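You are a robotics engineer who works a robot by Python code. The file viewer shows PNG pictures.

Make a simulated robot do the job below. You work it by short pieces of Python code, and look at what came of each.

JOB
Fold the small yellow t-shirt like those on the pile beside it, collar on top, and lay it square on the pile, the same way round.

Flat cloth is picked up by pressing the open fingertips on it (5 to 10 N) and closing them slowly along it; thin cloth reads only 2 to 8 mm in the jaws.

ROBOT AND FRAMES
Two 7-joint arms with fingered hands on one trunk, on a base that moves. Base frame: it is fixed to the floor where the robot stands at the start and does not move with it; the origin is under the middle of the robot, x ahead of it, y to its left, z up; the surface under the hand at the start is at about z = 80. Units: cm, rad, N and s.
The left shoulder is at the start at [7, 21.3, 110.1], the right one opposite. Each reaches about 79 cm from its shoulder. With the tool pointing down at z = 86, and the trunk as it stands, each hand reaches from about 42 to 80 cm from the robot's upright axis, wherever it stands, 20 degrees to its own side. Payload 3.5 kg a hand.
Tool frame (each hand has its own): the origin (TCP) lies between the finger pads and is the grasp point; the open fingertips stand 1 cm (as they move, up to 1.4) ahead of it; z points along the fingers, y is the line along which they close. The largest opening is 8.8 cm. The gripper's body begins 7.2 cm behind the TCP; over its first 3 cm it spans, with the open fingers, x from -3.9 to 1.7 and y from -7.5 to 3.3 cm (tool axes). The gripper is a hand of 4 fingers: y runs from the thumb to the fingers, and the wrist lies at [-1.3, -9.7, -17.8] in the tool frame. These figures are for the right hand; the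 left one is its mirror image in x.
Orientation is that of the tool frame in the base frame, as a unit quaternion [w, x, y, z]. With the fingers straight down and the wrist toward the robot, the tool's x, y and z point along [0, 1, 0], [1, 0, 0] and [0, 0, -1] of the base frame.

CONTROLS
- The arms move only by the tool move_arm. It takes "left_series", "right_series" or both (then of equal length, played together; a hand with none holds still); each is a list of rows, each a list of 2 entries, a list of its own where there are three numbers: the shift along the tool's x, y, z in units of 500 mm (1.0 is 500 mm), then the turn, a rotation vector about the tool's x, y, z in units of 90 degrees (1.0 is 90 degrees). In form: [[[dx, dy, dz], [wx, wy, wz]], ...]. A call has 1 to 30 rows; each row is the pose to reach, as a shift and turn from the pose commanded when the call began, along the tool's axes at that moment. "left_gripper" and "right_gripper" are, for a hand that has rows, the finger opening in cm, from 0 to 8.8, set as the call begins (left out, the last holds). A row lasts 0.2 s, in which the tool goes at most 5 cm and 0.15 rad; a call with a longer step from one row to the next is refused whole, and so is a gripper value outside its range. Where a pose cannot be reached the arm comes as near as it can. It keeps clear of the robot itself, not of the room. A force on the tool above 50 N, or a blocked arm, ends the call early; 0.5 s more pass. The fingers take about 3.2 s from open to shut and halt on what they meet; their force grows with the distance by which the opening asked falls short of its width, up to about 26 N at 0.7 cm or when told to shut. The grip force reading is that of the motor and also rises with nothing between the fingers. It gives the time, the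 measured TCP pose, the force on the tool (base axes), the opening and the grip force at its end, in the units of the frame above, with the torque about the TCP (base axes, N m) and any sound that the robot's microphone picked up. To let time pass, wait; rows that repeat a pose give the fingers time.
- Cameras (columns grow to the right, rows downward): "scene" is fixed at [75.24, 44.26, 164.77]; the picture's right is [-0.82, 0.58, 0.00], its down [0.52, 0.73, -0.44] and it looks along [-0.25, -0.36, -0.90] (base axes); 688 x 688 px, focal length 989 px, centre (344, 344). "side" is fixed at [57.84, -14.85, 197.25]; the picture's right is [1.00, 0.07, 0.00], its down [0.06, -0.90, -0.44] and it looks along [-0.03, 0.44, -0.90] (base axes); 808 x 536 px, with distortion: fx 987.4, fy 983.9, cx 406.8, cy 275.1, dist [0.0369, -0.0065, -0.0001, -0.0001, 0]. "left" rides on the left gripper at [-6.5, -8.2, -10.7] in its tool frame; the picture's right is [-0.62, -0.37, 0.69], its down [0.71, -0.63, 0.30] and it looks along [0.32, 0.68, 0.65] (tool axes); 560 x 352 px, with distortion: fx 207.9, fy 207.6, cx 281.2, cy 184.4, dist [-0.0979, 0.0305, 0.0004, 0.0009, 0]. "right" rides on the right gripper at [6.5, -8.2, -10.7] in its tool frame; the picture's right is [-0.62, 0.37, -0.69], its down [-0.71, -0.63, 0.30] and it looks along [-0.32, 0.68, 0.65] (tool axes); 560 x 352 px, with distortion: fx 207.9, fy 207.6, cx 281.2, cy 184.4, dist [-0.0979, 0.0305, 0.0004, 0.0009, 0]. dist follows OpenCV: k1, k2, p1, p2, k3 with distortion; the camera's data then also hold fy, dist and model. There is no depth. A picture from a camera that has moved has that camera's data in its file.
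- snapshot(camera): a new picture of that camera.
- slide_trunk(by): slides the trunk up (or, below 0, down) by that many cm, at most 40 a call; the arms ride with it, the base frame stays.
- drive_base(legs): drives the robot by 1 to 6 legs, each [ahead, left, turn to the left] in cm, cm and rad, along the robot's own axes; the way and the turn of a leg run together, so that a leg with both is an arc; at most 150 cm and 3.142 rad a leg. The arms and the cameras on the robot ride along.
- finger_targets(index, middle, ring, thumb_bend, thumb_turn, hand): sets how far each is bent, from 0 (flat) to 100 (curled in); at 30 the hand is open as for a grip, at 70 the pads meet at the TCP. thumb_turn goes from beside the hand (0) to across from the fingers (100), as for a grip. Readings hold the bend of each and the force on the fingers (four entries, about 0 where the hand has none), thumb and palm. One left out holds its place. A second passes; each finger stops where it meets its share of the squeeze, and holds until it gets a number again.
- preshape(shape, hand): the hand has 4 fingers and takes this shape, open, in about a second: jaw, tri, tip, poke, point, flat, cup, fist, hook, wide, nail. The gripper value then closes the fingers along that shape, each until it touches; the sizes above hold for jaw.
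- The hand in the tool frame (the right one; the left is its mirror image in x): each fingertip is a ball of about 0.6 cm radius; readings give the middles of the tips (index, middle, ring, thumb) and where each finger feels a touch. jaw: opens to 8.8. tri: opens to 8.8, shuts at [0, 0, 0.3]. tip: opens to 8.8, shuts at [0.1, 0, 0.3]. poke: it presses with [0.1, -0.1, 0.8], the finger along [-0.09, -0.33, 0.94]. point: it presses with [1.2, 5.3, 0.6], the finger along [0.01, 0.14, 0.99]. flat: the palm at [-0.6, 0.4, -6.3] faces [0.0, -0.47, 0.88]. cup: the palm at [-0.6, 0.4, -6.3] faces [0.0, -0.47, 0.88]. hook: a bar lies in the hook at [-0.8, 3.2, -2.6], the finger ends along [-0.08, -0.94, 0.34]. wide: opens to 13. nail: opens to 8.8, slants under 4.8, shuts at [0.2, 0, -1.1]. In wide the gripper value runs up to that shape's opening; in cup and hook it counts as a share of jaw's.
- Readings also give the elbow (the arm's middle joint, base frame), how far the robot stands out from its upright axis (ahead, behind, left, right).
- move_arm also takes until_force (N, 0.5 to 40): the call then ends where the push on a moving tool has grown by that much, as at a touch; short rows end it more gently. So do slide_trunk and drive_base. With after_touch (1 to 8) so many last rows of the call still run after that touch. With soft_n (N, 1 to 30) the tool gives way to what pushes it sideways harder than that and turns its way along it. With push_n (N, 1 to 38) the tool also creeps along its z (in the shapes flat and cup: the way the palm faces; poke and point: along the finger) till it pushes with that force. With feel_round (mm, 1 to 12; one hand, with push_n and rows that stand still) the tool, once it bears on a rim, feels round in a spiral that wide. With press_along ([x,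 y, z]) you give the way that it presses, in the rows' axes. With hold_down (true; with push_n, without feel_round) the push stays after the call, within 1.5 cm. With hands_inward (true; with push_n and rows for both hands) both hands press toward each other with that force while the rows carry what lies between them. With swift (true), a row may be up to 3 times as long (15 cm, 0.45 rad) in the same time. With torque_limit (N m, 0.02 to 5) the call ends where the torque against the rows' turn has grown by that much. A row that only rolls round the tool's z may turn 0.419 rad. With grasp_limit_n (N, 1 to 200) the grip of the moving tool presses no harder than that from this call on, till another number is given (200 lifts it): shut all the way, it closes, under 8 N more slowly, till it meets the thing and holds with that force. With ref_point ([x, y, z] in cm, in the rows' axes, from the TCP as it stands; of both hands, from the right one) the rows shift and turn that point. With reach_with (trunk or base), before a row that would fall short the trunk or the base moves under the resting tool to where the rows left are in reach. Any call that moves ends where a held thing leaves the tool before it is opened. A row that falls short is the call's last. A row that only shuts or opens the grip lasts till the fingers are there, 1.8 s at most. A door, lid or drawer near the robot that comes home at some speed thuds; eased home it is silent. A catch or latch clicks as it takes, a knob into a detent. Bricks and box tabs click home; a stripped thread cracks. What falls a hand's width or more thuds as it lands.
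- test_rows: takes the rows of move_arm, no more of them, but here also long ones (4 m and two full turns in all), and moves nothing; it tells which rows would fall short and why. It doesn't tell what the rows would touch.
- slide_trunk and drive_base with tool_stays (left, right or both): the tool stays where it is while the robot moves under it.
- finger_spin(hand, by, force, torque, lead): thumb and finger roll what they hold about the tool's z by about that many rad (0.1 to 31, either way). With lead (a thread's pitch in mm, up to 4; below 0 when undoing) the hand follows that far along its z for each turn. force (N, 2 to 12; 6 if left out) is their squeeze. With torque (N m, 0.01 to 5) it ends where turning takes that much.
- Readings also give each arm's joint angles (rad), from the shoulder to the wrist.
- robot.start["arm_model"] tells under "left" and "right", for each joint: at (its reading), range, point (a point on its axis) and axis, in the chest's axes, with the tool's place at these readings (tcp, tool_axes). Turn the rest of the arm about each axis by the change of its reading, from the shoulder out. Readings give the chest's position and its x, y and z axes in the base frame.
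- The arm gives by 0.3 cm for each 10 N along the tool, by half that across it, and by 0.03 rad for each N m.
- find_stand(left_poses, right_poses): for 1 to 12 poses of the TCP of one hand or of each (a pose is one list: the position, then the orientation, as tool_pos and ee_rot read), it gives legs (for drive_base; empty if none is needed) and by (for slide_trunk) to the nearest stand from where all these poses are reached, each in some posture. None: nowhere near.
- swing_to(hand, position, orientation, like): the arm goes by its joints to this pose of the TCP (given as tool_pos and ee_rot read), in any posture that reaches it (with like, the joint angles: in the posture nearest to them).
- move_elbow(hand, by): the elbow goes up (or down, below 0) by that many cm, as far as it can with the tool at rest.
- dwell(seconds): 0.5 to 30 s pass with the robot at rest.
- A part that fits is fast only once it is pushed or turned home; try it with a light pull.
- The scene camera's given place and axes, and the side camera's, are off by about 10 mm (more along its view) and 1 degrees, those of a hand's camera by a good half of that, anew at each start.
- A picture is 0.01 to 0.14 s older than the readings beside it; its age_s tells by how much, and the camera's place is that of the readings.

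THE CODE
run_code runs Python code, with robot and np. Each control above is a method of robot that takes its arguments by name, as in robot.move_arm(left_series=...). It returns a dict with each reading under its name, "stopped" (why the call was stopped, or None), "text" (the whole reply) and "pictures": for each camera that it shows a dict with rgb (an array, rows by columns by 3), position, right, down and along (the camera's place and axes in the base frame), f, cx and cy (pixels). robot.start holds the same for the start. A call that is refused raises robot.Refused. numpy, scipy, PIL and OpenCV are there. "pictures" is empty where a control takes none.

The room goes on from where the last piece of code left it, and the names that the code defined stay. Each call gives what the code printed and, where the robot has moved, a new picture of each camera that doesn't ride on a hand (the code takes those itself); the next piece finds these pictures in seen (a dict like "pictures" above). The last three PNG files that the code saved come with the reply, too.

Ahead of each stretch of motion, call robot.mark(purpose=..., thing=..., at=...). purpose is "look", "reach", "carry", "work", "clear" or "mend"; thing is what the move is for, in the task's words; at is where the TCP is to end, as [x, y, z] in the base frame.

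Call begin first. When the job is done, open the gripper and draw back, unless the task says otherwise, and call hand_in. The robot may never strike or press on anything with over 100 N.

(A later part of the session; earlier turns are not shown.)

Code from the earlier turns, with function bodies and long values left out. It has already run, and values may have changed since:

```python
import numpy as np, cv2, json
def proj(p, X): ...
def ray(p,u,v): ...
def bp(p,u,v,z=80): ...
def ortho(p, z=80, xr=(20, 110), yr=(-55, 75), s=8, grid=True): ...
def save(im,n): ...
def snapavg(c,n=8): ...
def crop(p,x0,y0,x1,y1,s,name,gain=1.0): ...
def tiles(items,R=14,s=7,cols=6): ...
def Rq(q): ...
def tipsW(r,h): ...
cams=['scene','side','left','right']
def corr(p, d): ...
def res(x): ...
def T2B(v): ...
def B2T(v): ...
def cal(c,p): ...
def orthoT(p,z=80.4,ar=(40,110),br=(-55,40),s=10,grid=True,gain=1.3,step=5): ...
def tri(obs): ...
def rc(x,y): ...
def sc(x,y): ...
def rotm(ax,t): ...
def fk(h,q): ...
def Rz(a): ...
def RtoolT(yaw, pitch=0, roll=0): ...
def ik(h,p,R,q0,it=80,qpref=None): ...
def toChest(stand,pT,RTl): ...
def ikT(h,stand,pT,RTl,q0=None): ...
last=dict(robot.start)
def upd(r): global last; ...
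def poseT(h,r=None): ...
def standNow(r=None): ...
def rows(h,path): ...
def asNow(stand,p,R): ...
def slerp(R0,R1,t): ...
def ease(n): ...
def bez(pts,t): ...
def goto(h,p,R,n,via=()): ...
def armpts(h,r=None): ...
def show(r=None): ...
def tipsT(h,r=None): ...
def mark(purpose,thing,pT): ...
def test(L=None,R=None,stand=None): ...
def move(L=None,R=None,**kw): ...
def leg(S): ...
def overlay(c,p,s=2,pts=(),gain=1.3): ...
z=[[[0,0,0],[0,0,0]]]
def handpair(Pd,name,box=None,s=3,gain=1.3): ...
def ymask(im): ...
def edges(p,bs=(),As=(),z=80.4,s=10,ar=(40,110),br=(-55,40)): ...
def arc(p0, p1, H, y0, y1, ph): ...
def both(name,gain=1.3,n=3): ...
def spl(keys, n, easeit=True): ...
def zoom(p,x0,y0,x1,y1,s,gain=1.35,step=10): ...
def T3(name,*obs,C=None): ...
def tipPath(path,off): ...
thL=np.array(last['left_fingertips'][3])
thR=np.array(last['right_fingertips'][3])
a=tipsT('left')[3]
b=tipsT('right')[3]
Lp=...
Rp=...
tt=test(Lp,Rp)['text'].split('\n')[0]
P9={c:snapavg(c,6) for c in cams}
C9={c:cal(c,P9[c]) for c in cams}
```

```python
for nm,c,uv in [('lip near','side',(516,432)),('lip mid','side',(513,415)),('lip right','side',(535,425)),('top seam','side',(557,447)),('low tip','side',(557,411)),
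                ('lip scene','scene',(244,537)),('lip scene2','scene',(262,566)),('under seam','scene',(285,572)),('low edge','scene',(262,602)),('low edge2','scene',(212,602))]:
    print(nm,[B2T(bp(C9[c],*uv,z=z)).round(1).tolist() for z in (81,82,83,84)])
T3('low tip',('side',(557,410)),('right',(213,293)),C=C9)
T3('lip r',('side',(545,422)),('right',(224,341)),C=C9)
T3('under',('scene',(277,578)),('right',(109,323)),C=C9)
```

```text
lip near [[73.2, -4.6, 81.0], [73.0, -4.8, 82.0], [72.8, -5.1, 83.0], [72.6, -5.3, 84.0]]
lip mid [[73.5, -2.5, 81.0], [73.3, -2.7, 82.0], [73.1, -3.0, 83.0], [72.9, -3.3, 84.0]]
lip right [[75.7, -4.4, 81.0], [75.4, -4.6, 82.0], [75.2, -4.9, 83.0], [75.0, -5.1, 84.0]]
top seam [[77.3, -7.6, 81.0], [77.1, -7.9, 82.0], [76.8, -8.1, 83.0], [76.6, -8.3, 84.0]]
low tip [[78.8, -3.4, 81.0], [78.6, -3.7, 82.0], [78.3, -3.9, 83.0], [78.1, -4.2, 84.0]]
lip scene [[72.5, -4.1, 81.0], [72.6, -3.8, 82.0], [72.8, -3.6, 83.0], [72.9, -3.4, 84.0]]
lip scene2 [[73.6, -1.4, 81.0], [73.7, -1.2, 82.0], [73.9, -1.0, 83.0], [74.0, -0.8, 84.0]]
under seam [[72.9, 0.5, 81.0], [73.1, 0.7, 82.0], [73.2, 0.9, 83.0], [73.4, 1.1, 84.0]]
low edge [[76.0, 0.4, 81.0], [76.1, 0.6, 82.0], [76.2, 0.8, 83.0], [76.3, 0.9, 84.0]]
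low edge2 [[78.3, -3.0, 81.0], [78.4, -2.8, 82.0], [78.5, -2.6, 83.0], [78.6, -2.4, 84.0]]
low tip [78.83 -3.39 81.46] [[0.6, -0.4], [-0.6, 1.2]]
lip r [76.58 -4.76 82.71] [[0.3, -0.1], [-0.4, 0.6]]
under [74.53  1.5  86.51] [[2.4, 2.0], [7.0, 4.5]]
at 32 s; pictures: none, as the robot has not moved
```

```python
p=poseT('right')[0]
back=spl([(*p,0,10),(76,-3.2,87.2,0,5),(69.3,-3.6,85.6,0,0),(67.9,-3.8,82.9,0,0)],9)
fw=spl([(67.9,-3.8,82.9,0,0),(69.2,-3.7,82.15,0,0),(72,-3.4,82.05,0,0),(77,-2.8,82.05,0,0),(81,-2.4,82.1,0,1),(83,-2.3,83.2,0,4),(84,-2.5,86.5,0,8)],17)
tt=test(None,back+fw)['text'].split('\n')[0]; print(tt)
mark('mend','yellow t-shirt: smooth the near sleeve flat',fw[-1][0])
if tt.startswith('every'):
    move(None,back+fw); show()
    P9={c:snapavg(c,4) for c in cams}; C9={c:cal(c,P9[c]) for c in cams}
    save(np.hstack([zoom(P9['scene'],150,470,360,680,3,step=20),zoom(P9['side'],450,378,608,536,4)[:630]]),'z1.png')
    save(zoom(P9['right'],0,150,360,352,3,step=20),'z2.png')
```

```text
every row is in reach
t 37.8 stopped None stand [ 11.5  -0.3   4.3 110.1]
left p [77.74 23.12 85.26] y [0.99 0.   0.17] z [ 0.17  0.   -0.99] F [-0.1  0.8 -0.5] w 4.03 gf 0.1 ff [0.1, 0.1, 0.0, 0.0, 0.1, 0.1]
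   tips [[-0.57, 2.65, 0.28], [0.93, 2.61, 0.34], [2.32, 2.69, -0.02], [-0.08, -2.76, 0.32]] q [2.1, -0.1, -0.12, 1.42, -0.14, 0.16, 0.06] elbow [ 44.  21. 122.] j5 [ 60.  24. 107.]
right p [83.95 -2.54 86.48] y [0.99 0.   0.14] z [ 0.14 -0.01 -0.99] F [ 0.1  0.2 -0.1] w 4.1 gf 0.0 ff [0.0, 0.0, 0.0, 0.1, 0.1, 0.0]
   tips [[0.58, 2.55, 0.32], [-0.89, 2.6, 0.24], [-2.24, 2.7, 0.12], [-0.01, -2.71, 0.32]] q [1.77, 0.03, 0.93, 0.88, 0.77, 0.13, -0.52] elbow [ 50. -17. 114.] j5 [ 67.  -4. 109.]
at 38 s; pictures: scene, side, z1.png, z2.png
```

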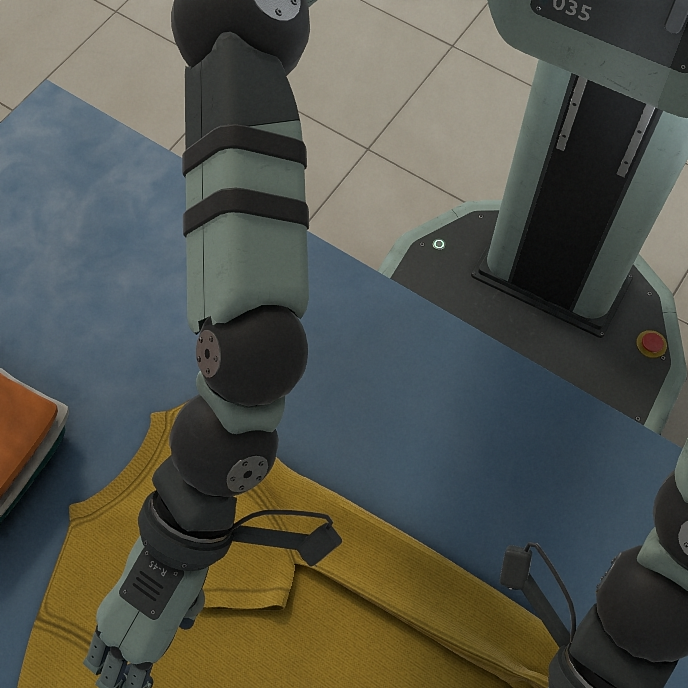

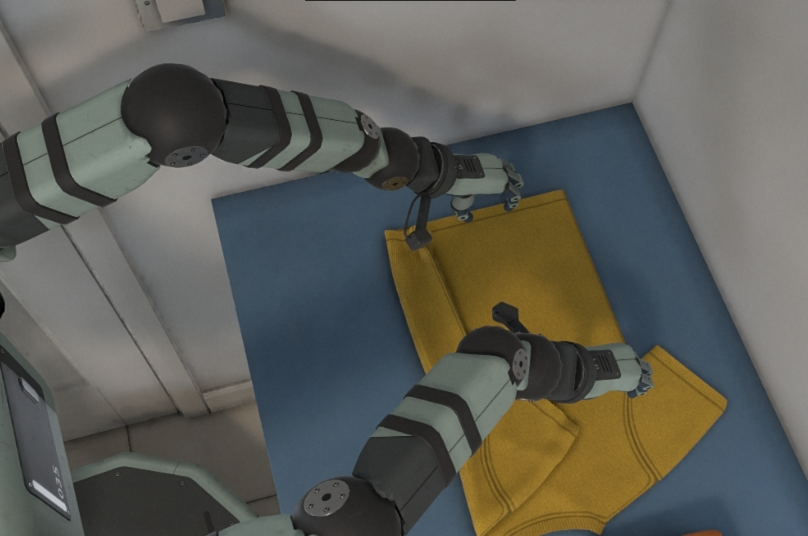

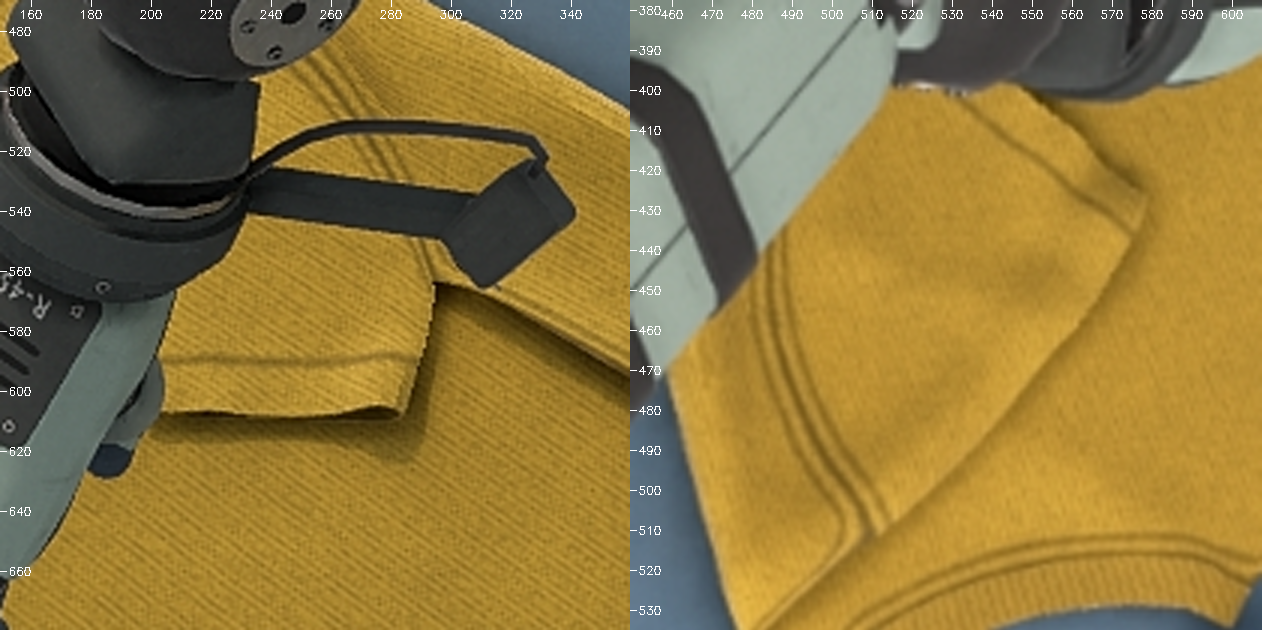

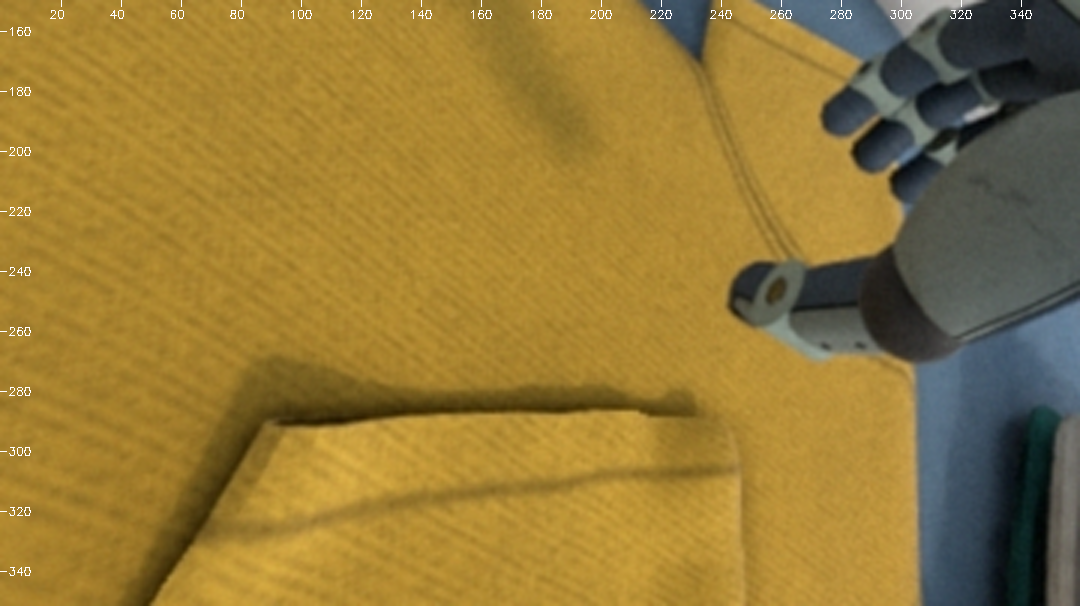

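```python
save(orthoT(C9['side'],z=80.5,ar=(58,106),br=(-22,32),s=20,step=2),'o1.png')
edges(C9['side'],bs=(25.5,23,15,10,5,-4,-6,-7.4,-8.5,-12),As=(88,97.5,98.5),z=80.4)
S2=(24.8,-0.3,4.3)
Lf=[((88,23,85),RtoolT(0)),((88,23,80.6),RtoolT(0)),((83,23,85),RtoolT(0,20)),((79,23,82.8),RtoolT(0,45)),((72,23,82),RtoolT(0,-5))]
Rf=[((96.8,-6,85),RtoolT(0)),((96.8,-6,80.8),RtoolT(0)),((83,-6,92),RtoolT(0,20)),((72,-6,83.2),RtoolT(0,45)),((62,-4,82.5),RtoolT(0,-5))]
print(test(Lf,Rf,S2)['text'])
for h,pp in (('left',Lf),('right',Rf)):
    q=last[h+'_joint angles']
    for p,R in pp:
        q,ep,er,pts=ikT(h,(*S2,110),p,R,q); print(h,p,round(ep,2),q.round(2),pts[3].round(0),pts[4].round(0),pts[5].round(0))
```

```text
b=25.5: a 65.2..90.2;  b=23.0: a 65.0..90.1;  b=15.0: a 64.7..90.1;  b=10.0: a 64.8..90.1;  b=5.0: a 83.5..90.1;  b=-4.0: a 69.8..97.3;  b=-6.0: a 66.9..98.6;  b=-7.4: a 65.4..99.3;  b=-8.5: a 65.4..98.5;  b=-12.0: a 65.2..92.5;
  a=88.0: b -14.2..26.2;  a=97.5: b -9.1..-4.2;  a=98.5: b -8.5..-5.9;
right hand would fall short: row 4, 5 (row 4: the arm would meet the robot's body; short by 6.3 cm and 0.192 rad; another posture of the arm reaches the last pose; with reach_with the robot looks for a place from which the rows are in reach)
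left fingertips at the last pose, as now bent (base frame): [[49.5, 42.5, 81.4], [49.0, 43.8, 81.4], [48.6, 45.1, 81.7], [44.3, 41.1, 81.9]]
right fingertips at the last pose, as now bent (base frame): [[49.2, 14.7, 81.9], [49.7, 13.4, 81.9], [50.2, 12.1, 82.1], [44.4, 12.4, 82.3]]
left (88, 23, 85) 0.0 [ 2.12 -0.1  -0.13  1.41 -0.17 -0.06  0.06] [ 57.  21. 123.] [ 74.  24. 108.] [ 78.  24. 103.]
left (88, 23, 80.6) 0.0 [ 2.   -0.09 -0.13  1.36 -0.15  0.    0.06] [ 58.  21. 120.] [ 74.  24. 104.] [78. 24. 98.]
left (83, 23, 85) 0.0 [ 2.2  -0.11 -0.12  1.88 -0.18  0.67 -0.01] [ 56.  20. 125.] [ 66.  24. 105.] [68. 24. 98.]
left (79, 23, 82.8) 0.0 [ 1.91 -0.18 -0.22  2.01 -0.35  1.51 -0.08] [ 59.  19. 117.] [60. 25. 96.] [60. 24. 89.]
left (72, 23, 82) 0.01 [ 2.3  -0.21 -0.22  2.07 -0.31  0.31  0.01] [ 54.  17. 127.] [ 62.  24. 108.] [ 64.  24. 101.]
right (96.8, -6, 85) 0.0 [ 1.71  0.01  0.9   0.66  0.8  -0.11 -0.62] [ 63. -17. 112.] [ 82.  -7. 108.] [ 87.  -7. 103.]
right (96.8, -6, 80.8) 0.0 [ 1.61 -0.01  0.87  0.59  0.73 -0.09 -0.63] [ 63. -16. 109.] [ 82.  -7. 104.] [87. -7. 99.]
right (83, -6, 92) 0.0 [2.02 0.35 1.05 1.91 1.11 0.71 0.02] [ 60. -27. 121.] [ 66.  -7. 112.] [ 68.  -7. 105.]
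right (72, -6, 83.2) 4.98 [ 1.96 -0.36  0.43  2.08  1.43  1.    1.3 ] [ 59.  -8. 118.] [56. -3. 96.] [59. -8. 94.]
right (62, -4, 82.5) 0.0 [ 2.22 -0.09  0.83  2.37  0.96  0.4   0.78] [ 57. -15. 126.] [ 52.  -3. 108.] [ 54.  -5. 101.]
at 38 s; pictures: scene, side, o1.png
```

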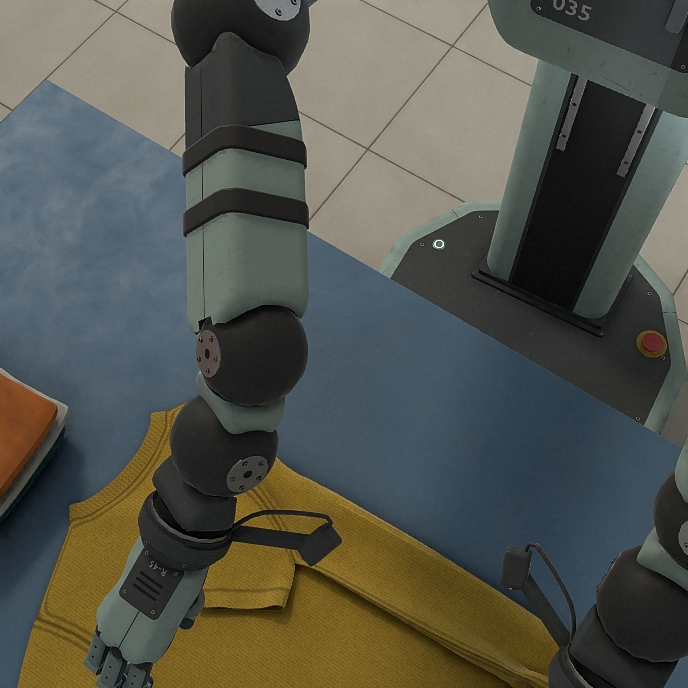

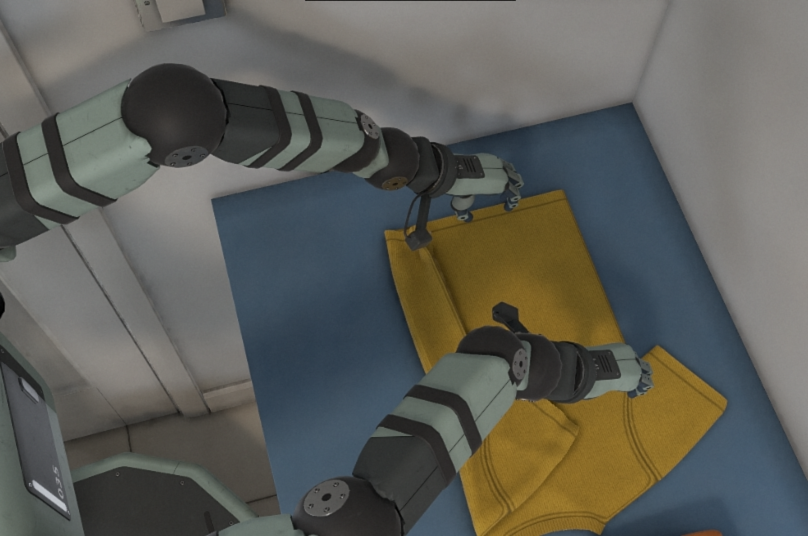

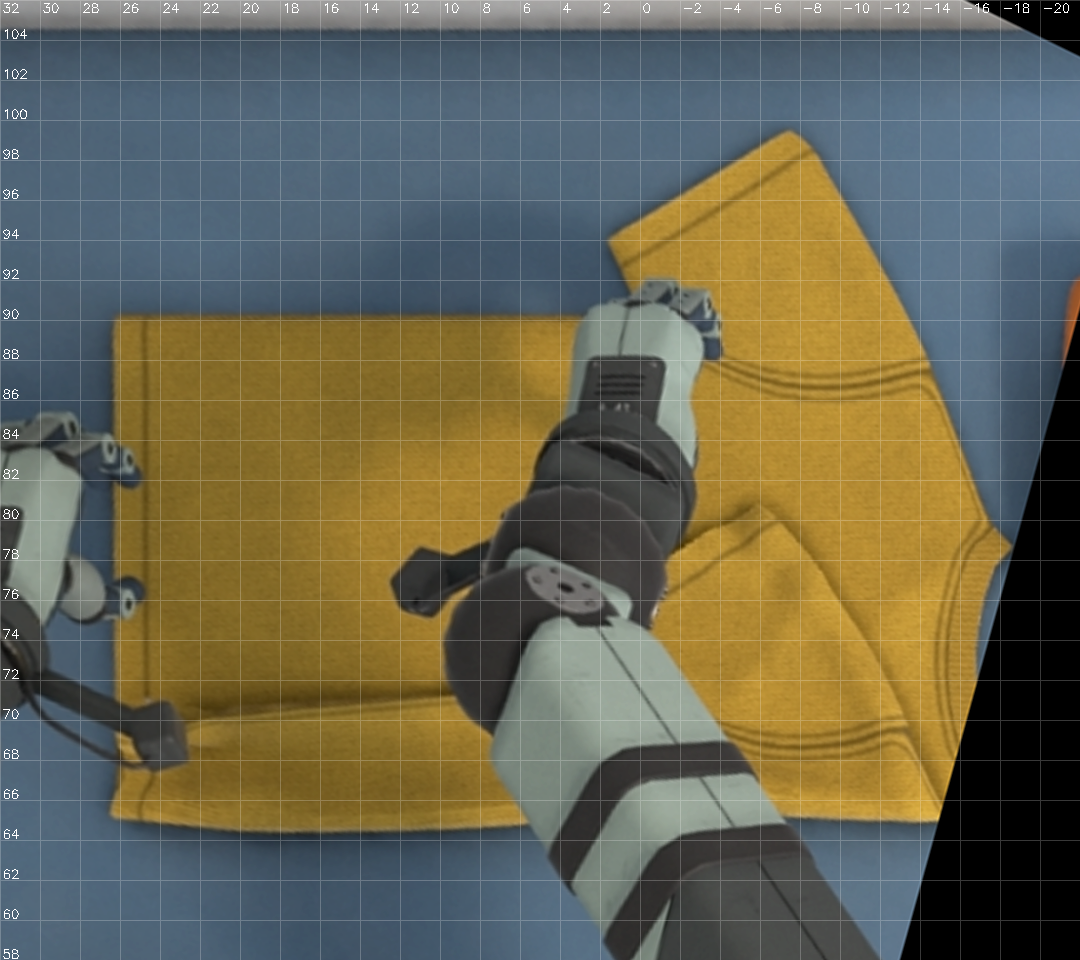

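```python
for S in [(24.8,-0.3,4.3),(23.5,-0.3,4.3),(23.5,2,4.3),(23,3,2)]:
    for pit,yaw in [(35,0),(30,0),(25,0),(35,12)]:
        Rf=[((96.6,-6.3,85),RtoolT(0)),((96.6,-6.3,80.6),RtoolT(0)),((83,-6.3,92),RtoolT(yaw/2,pit/2)),((72,-6.3,83.2),RtoolT(yaw,pit)),((71,-4.5,84),RtoolT(yaw,-5)),((63.5,-3,82.8),RtoolT(10,-5))]
        print(S,pit,yaw,test(None,Rf,S)['text'].split('\n')[0][:140])
```

```text
(24.8, -0.3, 4.3) 35 0 right hand would fall short: row 4, 5 (row 4: the arm would meet the robot's body; short by 3.8 cm and 0.087 rad; another posture of the arm
(24.8, -0.3, 4.3) 30 0 right hand would fall short: row 4 (row 4: joint 5 at its end (1 is at the shoulder); short by 2.1 cm and 0.035 rad; another posture of the 
(24.8, -0.3, 4.3) 25 0 every row is in reach
(24.8, -0.3, 4.3) 35 12 every row is in reach
(23.5, -0.3, 4.3) 35 0 right hand would fall short: row 4, 5 (row 4: the arm would meet the robot's body; short by 2.9 cm and 0.07 rad; another posture of the arm 
(23.5, -0.3, 4.3) 30 0 right hand would fall short: row 4 (row 4: joint 5 at its end (1 is at the shoulder); short by 1.2 cm and 0.017 rad; another posture of the 
(23.5, -0.3, 4.3) 25 0 every row is in reach
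(23.5, -0.3, 4.3) 35 12 every row is in reach
(23.5, 2, 4.3) 35 0 right hand would fall short: row 4 (row 4: the arm would meet the robot's body; short by 2.9 cm and 0.07 rad; another posture of the arm rea
(23.5, 2, 4.3) 30 0 right hand would fall short: row 4 (row 4: joint 5 at its end (1 is at the shoulder); short by 1.2 cm and 0.017 rad; another posture of the 
(23.5, 2, 4.3) 25 0 every row is in reach
(23.5, 2, 4.3) 35 12 every row is in reach
(23, 3, 2) 35 0 right hand would fall short: row 4 (row 4: joint 5 at its end (1 is at the shoulder); short by 2.3 cm and 0.052 rad; another posture of the 
(23, 3, 2) 30 0 right hand would fall short: row 4 (row 4: the arm would meet the robot's body; short by 0.4 cm and 0.0 rad; another posture of the arm reac
(23, 3, 2) 25 0 every row is in reach
(23, 3, 2) 35 12 every row is in reach
at 38 s; pictures: scene, side
```

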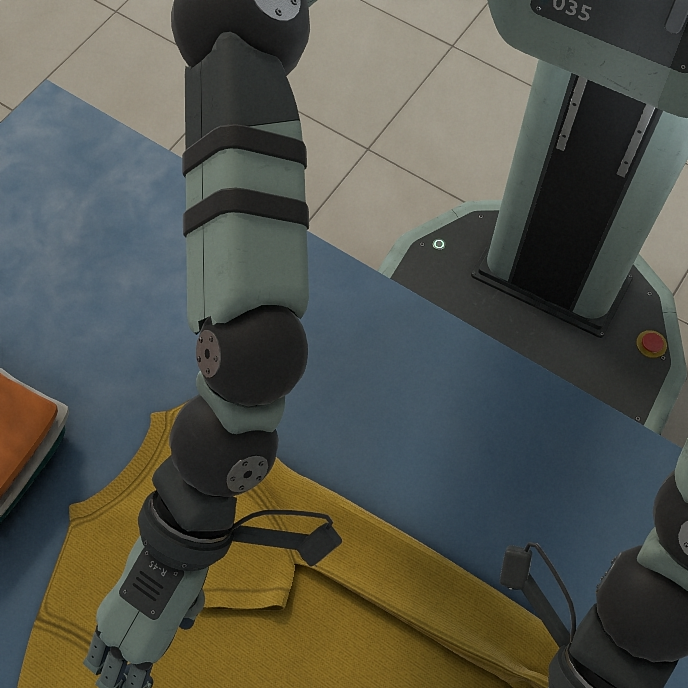

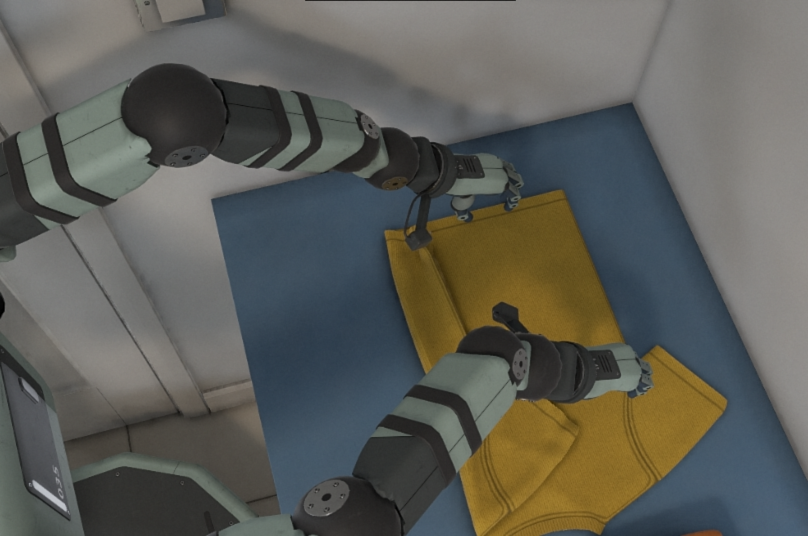

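```python
S2=(24.2,-0.3,4.3)
mark('reach','far side of the yellow t-shirt (hem corner and sleeve)',[87.8,23.2,82.5])
upd(robot.drive_base(legs=[leg(S2)]))
Lg=np.array([87.8,23.2,82.6]); Rg=np.array([96.3,-6.5,82.8])
move(goto('left',Lg,RtoolT(0),7),goto('right',Rg,RtoolT(8),7),left_gripper=3.2,right_gripper=3.2); show()
P10={c:snapavg(c,4) for c in ['left','right','side']}; C10={c:cal(c,P10[c]) for c in P10}
print(tipsT('left').round(1)); print(tipsT('right').round(1))
save(np.hstack([orthoT(C10['left'],z=80.0,ar=(78,96),br=(14,32),s=30,step=2),orthoT(C10['right'],z=80.4,ar=(86,104),br=(-14,4),s=30,step=2)]),'o1.png')
handpair(P10,'h.png')
```

```text
t 42.2 stopped None stand [ 24.9  -0.3   4.  110.1]
left p [87.82 23.21 82.57] y [ 1. -0. -0.] z [-0.  0. -1.] F [-0.   0.2  0. ] w 3.12 gf 0.0 ff [0.1, 0.0, 0.0, 0.1, 0.1, 0.0]
   tips [[-0.49, 2.22, 0.41], [0.91, 2.21, 0.32], [2.33, 2.36, 0.05], [-0.02, -2.16, 0.24]] q [2.07, -0.1, -0.13, 1.4, -0.16, -0.02, 0.06] elbow [ 58.  21. 122.] j5 [ 73.  24. 106.]
right p [96.29 -6.5  82.89] y [0.99 0.14 0.  ] z [ 0.  0. -1.] F [0.1 0.2 0.1] w 3.15 gf 0.0 ff [0.1, 0.1, 0.1, 0.0, 0.0, 0.0]
   tips [[0.48, 2.21, 0.42], [-0.87, 2.24, 0.32], [-2.25, 2.18, 0.14], [-0.03, -2.16, 0.17]] q [1.72, 0.12, 0.87, 0.83, 0.66, -0.08, -0.7] elbow [ 63. -20. 113.] j5 [ 82. -10. 106.]
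[[90.  22.7 82.2]
 [90.  24.1 82.2]
 [90.2 25.5 82.5]
 [85.7 23.2 82.3]]
[[98.4 -5.7 82.5]
 [98.6 -7.1 82.6]
 [98.8 -8.4 82.7]
 [94.2 -6.8 82.7]]
at 42 s; pictures: scene, side, o1.png, h.png
```

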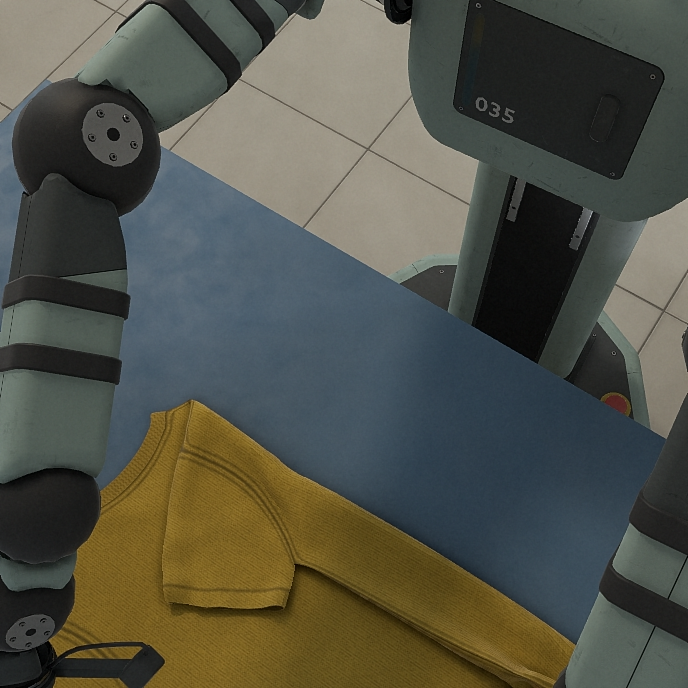

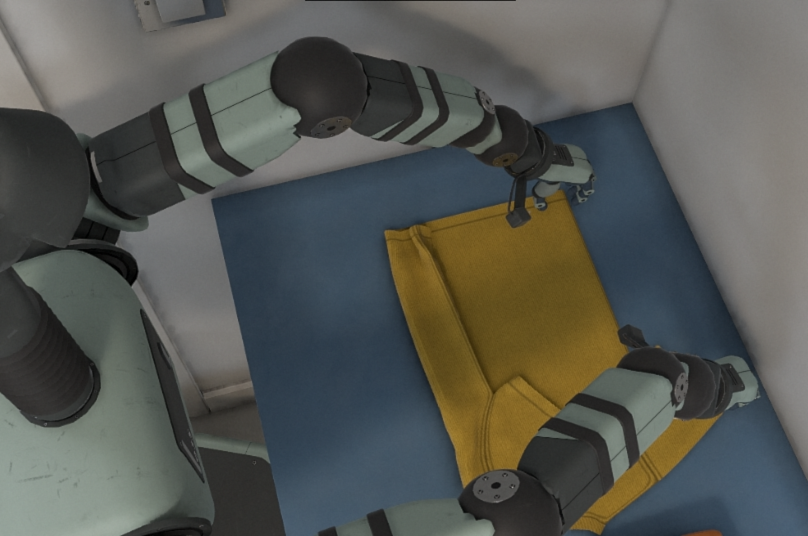

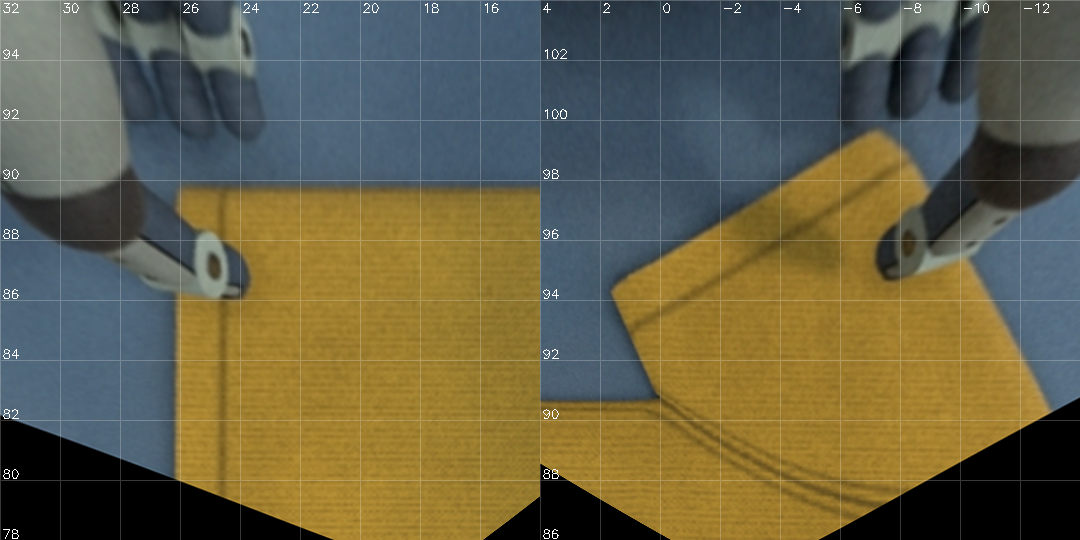

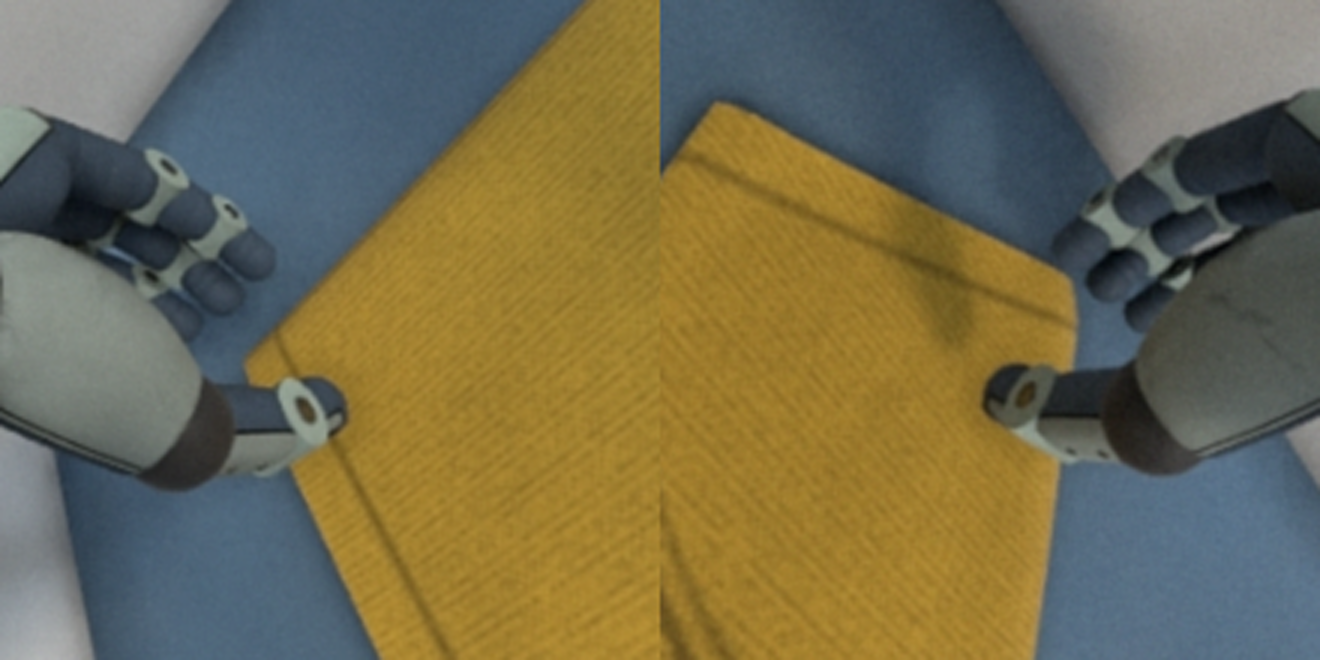

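```python
mark('reach','far side of the yellow t-shirt (hem corner and sleeve)',[87.3,23.2,80.7])
Lp=goto('left',[87.3,23.2,81.3],RtoolT(0),3); Rp=goto('right',[96.35,-6.5,81.9],RtoolT(8),3)
move(Lp,Rp)
upd(robot.move_arm(left_series=z*6,right_series=z*6,push_n=7)) if isinstance(z,list) else None
show()
```

```text
t 45.0 stopped None stand [ 24.9  -0.3   4.  110.1]
left p [87.35 23.16 80.45] y [ 1. -0.  0.] z [ 0.  0. -1.] F [-0.4  0.3  8.1] w 3.04 gf 0.1 ff [0.1, 0.0, 0.0, 0.0, 0.0, 0.0]
   tips [[-0.49, 2.22, 0.41], [0.91, 2.21, 0.32], [2.33, 2.36, 0.05], [-0.05, -2.32, 0.26]] q [2.02, -0.1, -0.12, 1.39, -0.15, 0.02, 0.06] elbow [ 58.  21. 120.] j5 [ 73.  24. 104.]
right p [96.35 -6.54 81.19] y [0.99 0.14 0.  ] z [ 0. -0. -1.] F [ 0.1 -0.   7.1] w 3.34 gf 0.1 ff [0.0, 0.1, 0.0, 0.0, 0.0, 0.0]
   tips [[0.55, 2.22, 0.33], [-0.87, 2.24, 0.32], [-2.25, 2.18, 0.14], [-0.03, -2.16, 0.17]] q [1.67, 0.1, 0.86, 0.76, 0.63, -0.09, -0.7] elbow [ 63. -19. 111.] j5 [ 82. -10. 105.]
at 45 s; pictures: scene, side
```

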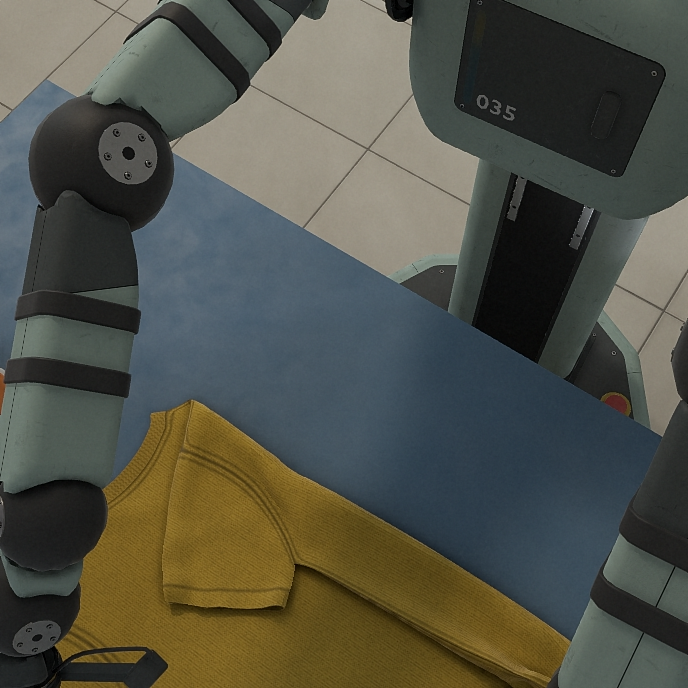

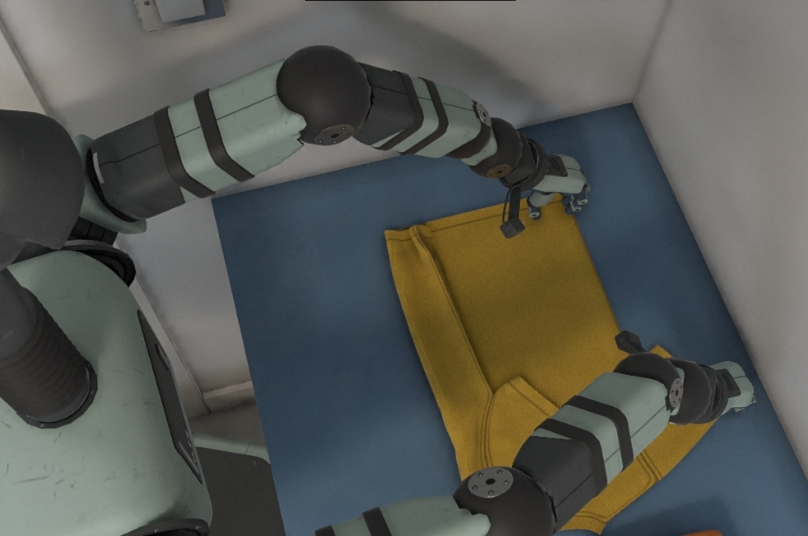

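```python
mark('work','yellow t-shirt: pinch the far hem corner and sleeve',[86,23.2,80.5])
ser=[[[0,-1.4*min(1,(i+1)/5.5)/50,0],[0,0,0]] for i in range(8)]
upd(robot.move_arm(left_series=ser,right_series=ser,left_gripper=0,right_gripper=0,push_n=7)); show()
P11={c:snapavg(c,3) for c in cams}; C11={c:cal(c,P11[c]) for c in cams}
handpair(P11,'h.png')
edges(C11['side'],bs=(25.5,20,15,10,5),z=80.8); edges(C11['scene'],bs=(15,10,5,0,-5,-10,-14),z=80.8)
```

```text
t 47.1 stopped None stand [ 24.9  -0.3   4.  110.1]
left p [85.93 23.12 80.52] y [ 1.   -0.    0.01] z [ 0.01  0.   -1.  ] F [ 0.7 -0.2  6.9] w 0.0 gf 26.2 ff [0.0, 0.1, 0.0, 0.1, 0.1, 0.1]
   tips [[-0.61, 0.36, 0.42], [1.12, 0.46, 0.39], [2.33, -0.14, -0.04], [-0.02, -0.66, 0.36]] q [2.05, -0.1, -0.12, 1.47, -0.15, 0.08, 0.05] elbow [ 57.  21. 121.] j5 [ 72.  24. 104.]
right p [94.99 -6.71 81.25] y [0.99 0.14 0.  ] z [ 0.  0. -1.] F [0.6 0.8 7.1] w 0.0 gf 17.6 ff [0.1, 0.0, 0.0, 0.1, 0.0, 0.0]
   tips [[0.57, 0.33, 0.43], [-0.87, 0.31, 0.32], [-2.22, -0.13, 0.12], [-0.08, -0.9, 0.3]] q [1.71, 0.15, 0.87, 0.91, 0.64, -0.02, -0.67] elbow [ 63. -21. 112.] j5 [ 81. -10. 105.]
  b=25.5: a 65.4..83.1;  b=20.0: a 64.8..87.3;  b=15.0: a 64.8..88.4;  b=10.0: a 64.8..89.3;  b=5.0: a 65.1..89.9;
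  b=15.0: a 64.5..73.3;  b=10.0: a 64.6..77.5;  b=5.0: a 64.8..80.9;  b=0.0: a 65.1..84.3;  b=-5.0: a 65.4..87.6;  b=-10.0: a 65.1..86.1;  b=-14.0: a 65.0..80.9;
at 49 s; pictures: scene, side, h.png
```

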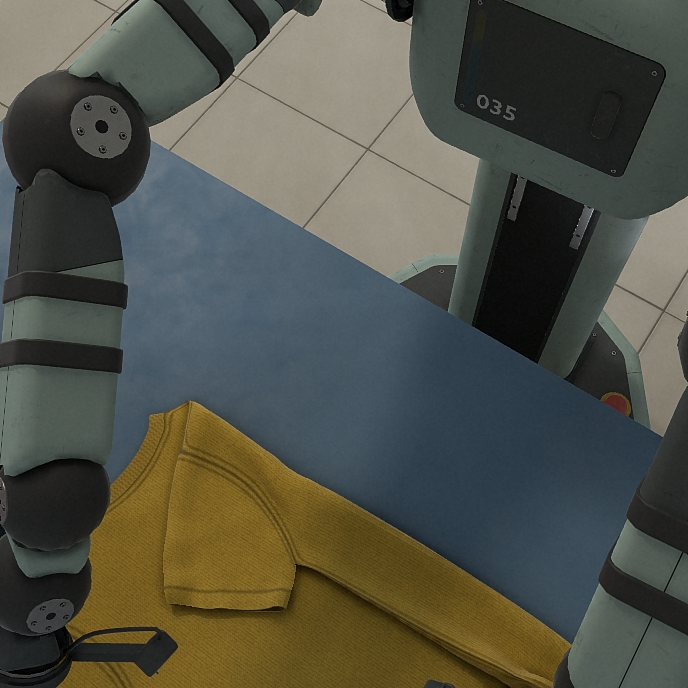

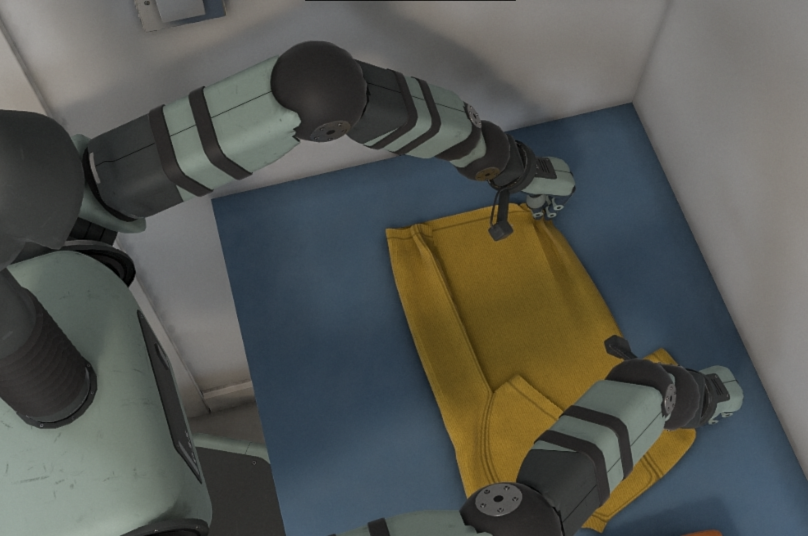

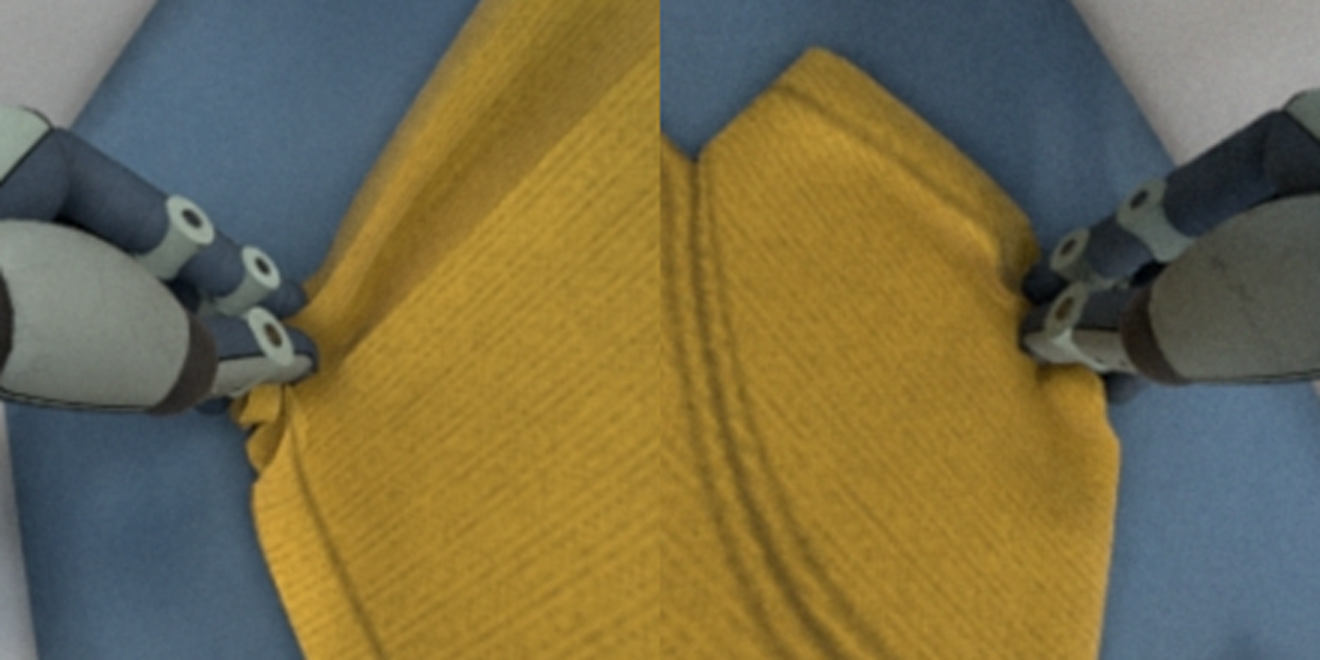

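```python
pl=poseT('left')[0]; pr=poseT('right')[0]
Lp=spl([(*pl,0,0),(85.6,23.1,82.2,0,5),(84.4,23.1,83.8,0,12),(82.7,23.1,84.5,0,19)],10)
Rp=spl([(*pr,8,0),(94.3,-6.7,84.3,8,3),(91.5,-6.7,88.7,8,7),(87.5,-6.7,91.6,8,11),(83.5,-6.7,92.6,8,14)],10)
mark('work','yellow t-shirt: fold the far side in',[73.3,-6.7,83.3])
move(Lp,Rp); show(); P12=both('h.png')
```

```text
t 51.9 stopped None stand [ 24.9  -0.3   4.  110.1]
left p [82.58 23.09 84.16] y [0.95 0.01 0.32] z [ 0.32 -0.   -0.95] F [-0.1  0.9 -0.9] w 0.0 gf 25.8 ff [0.0, 0.0, 0.0, 0.1, 0.0, 0.0]
   tips [[-0.61, 0.36, 0.42], [1.12, 0.02, 0.23], [2.33, -0.14, -0.04], [0.03, -0.57, 0.47]] q [2.19, -0.11, -0.11, 1.88, -0.16, 0.66, 0.0] elbow [ 56.  21. 125.] j5 [ 65.  24. 105.]
right p [83.36 -6.75 92.13] y [0.96 0.14 0.24] z [ 0.24  0.03 -0.97] F [ 0.2 -0.1 -0.3] w 0.0 gf 26.1 ff [0.0, 0.0, 0.0, 0.0, 0.1, 0.1]
   tips [[0.59, 0.09, 0.3], [-0.96, 0.34, 0.42], [-2.22, -0.13, 0.12], [-0.01, 0.29, 0.09]] q [2.11, 0.46, 0.95, 1.9, 0.84, 0.52, -0.29] elbow [ 59. -30. 123.] j5 [ 67. -11. 114.]
at 52 s; pictures: scene, side, h.png
```

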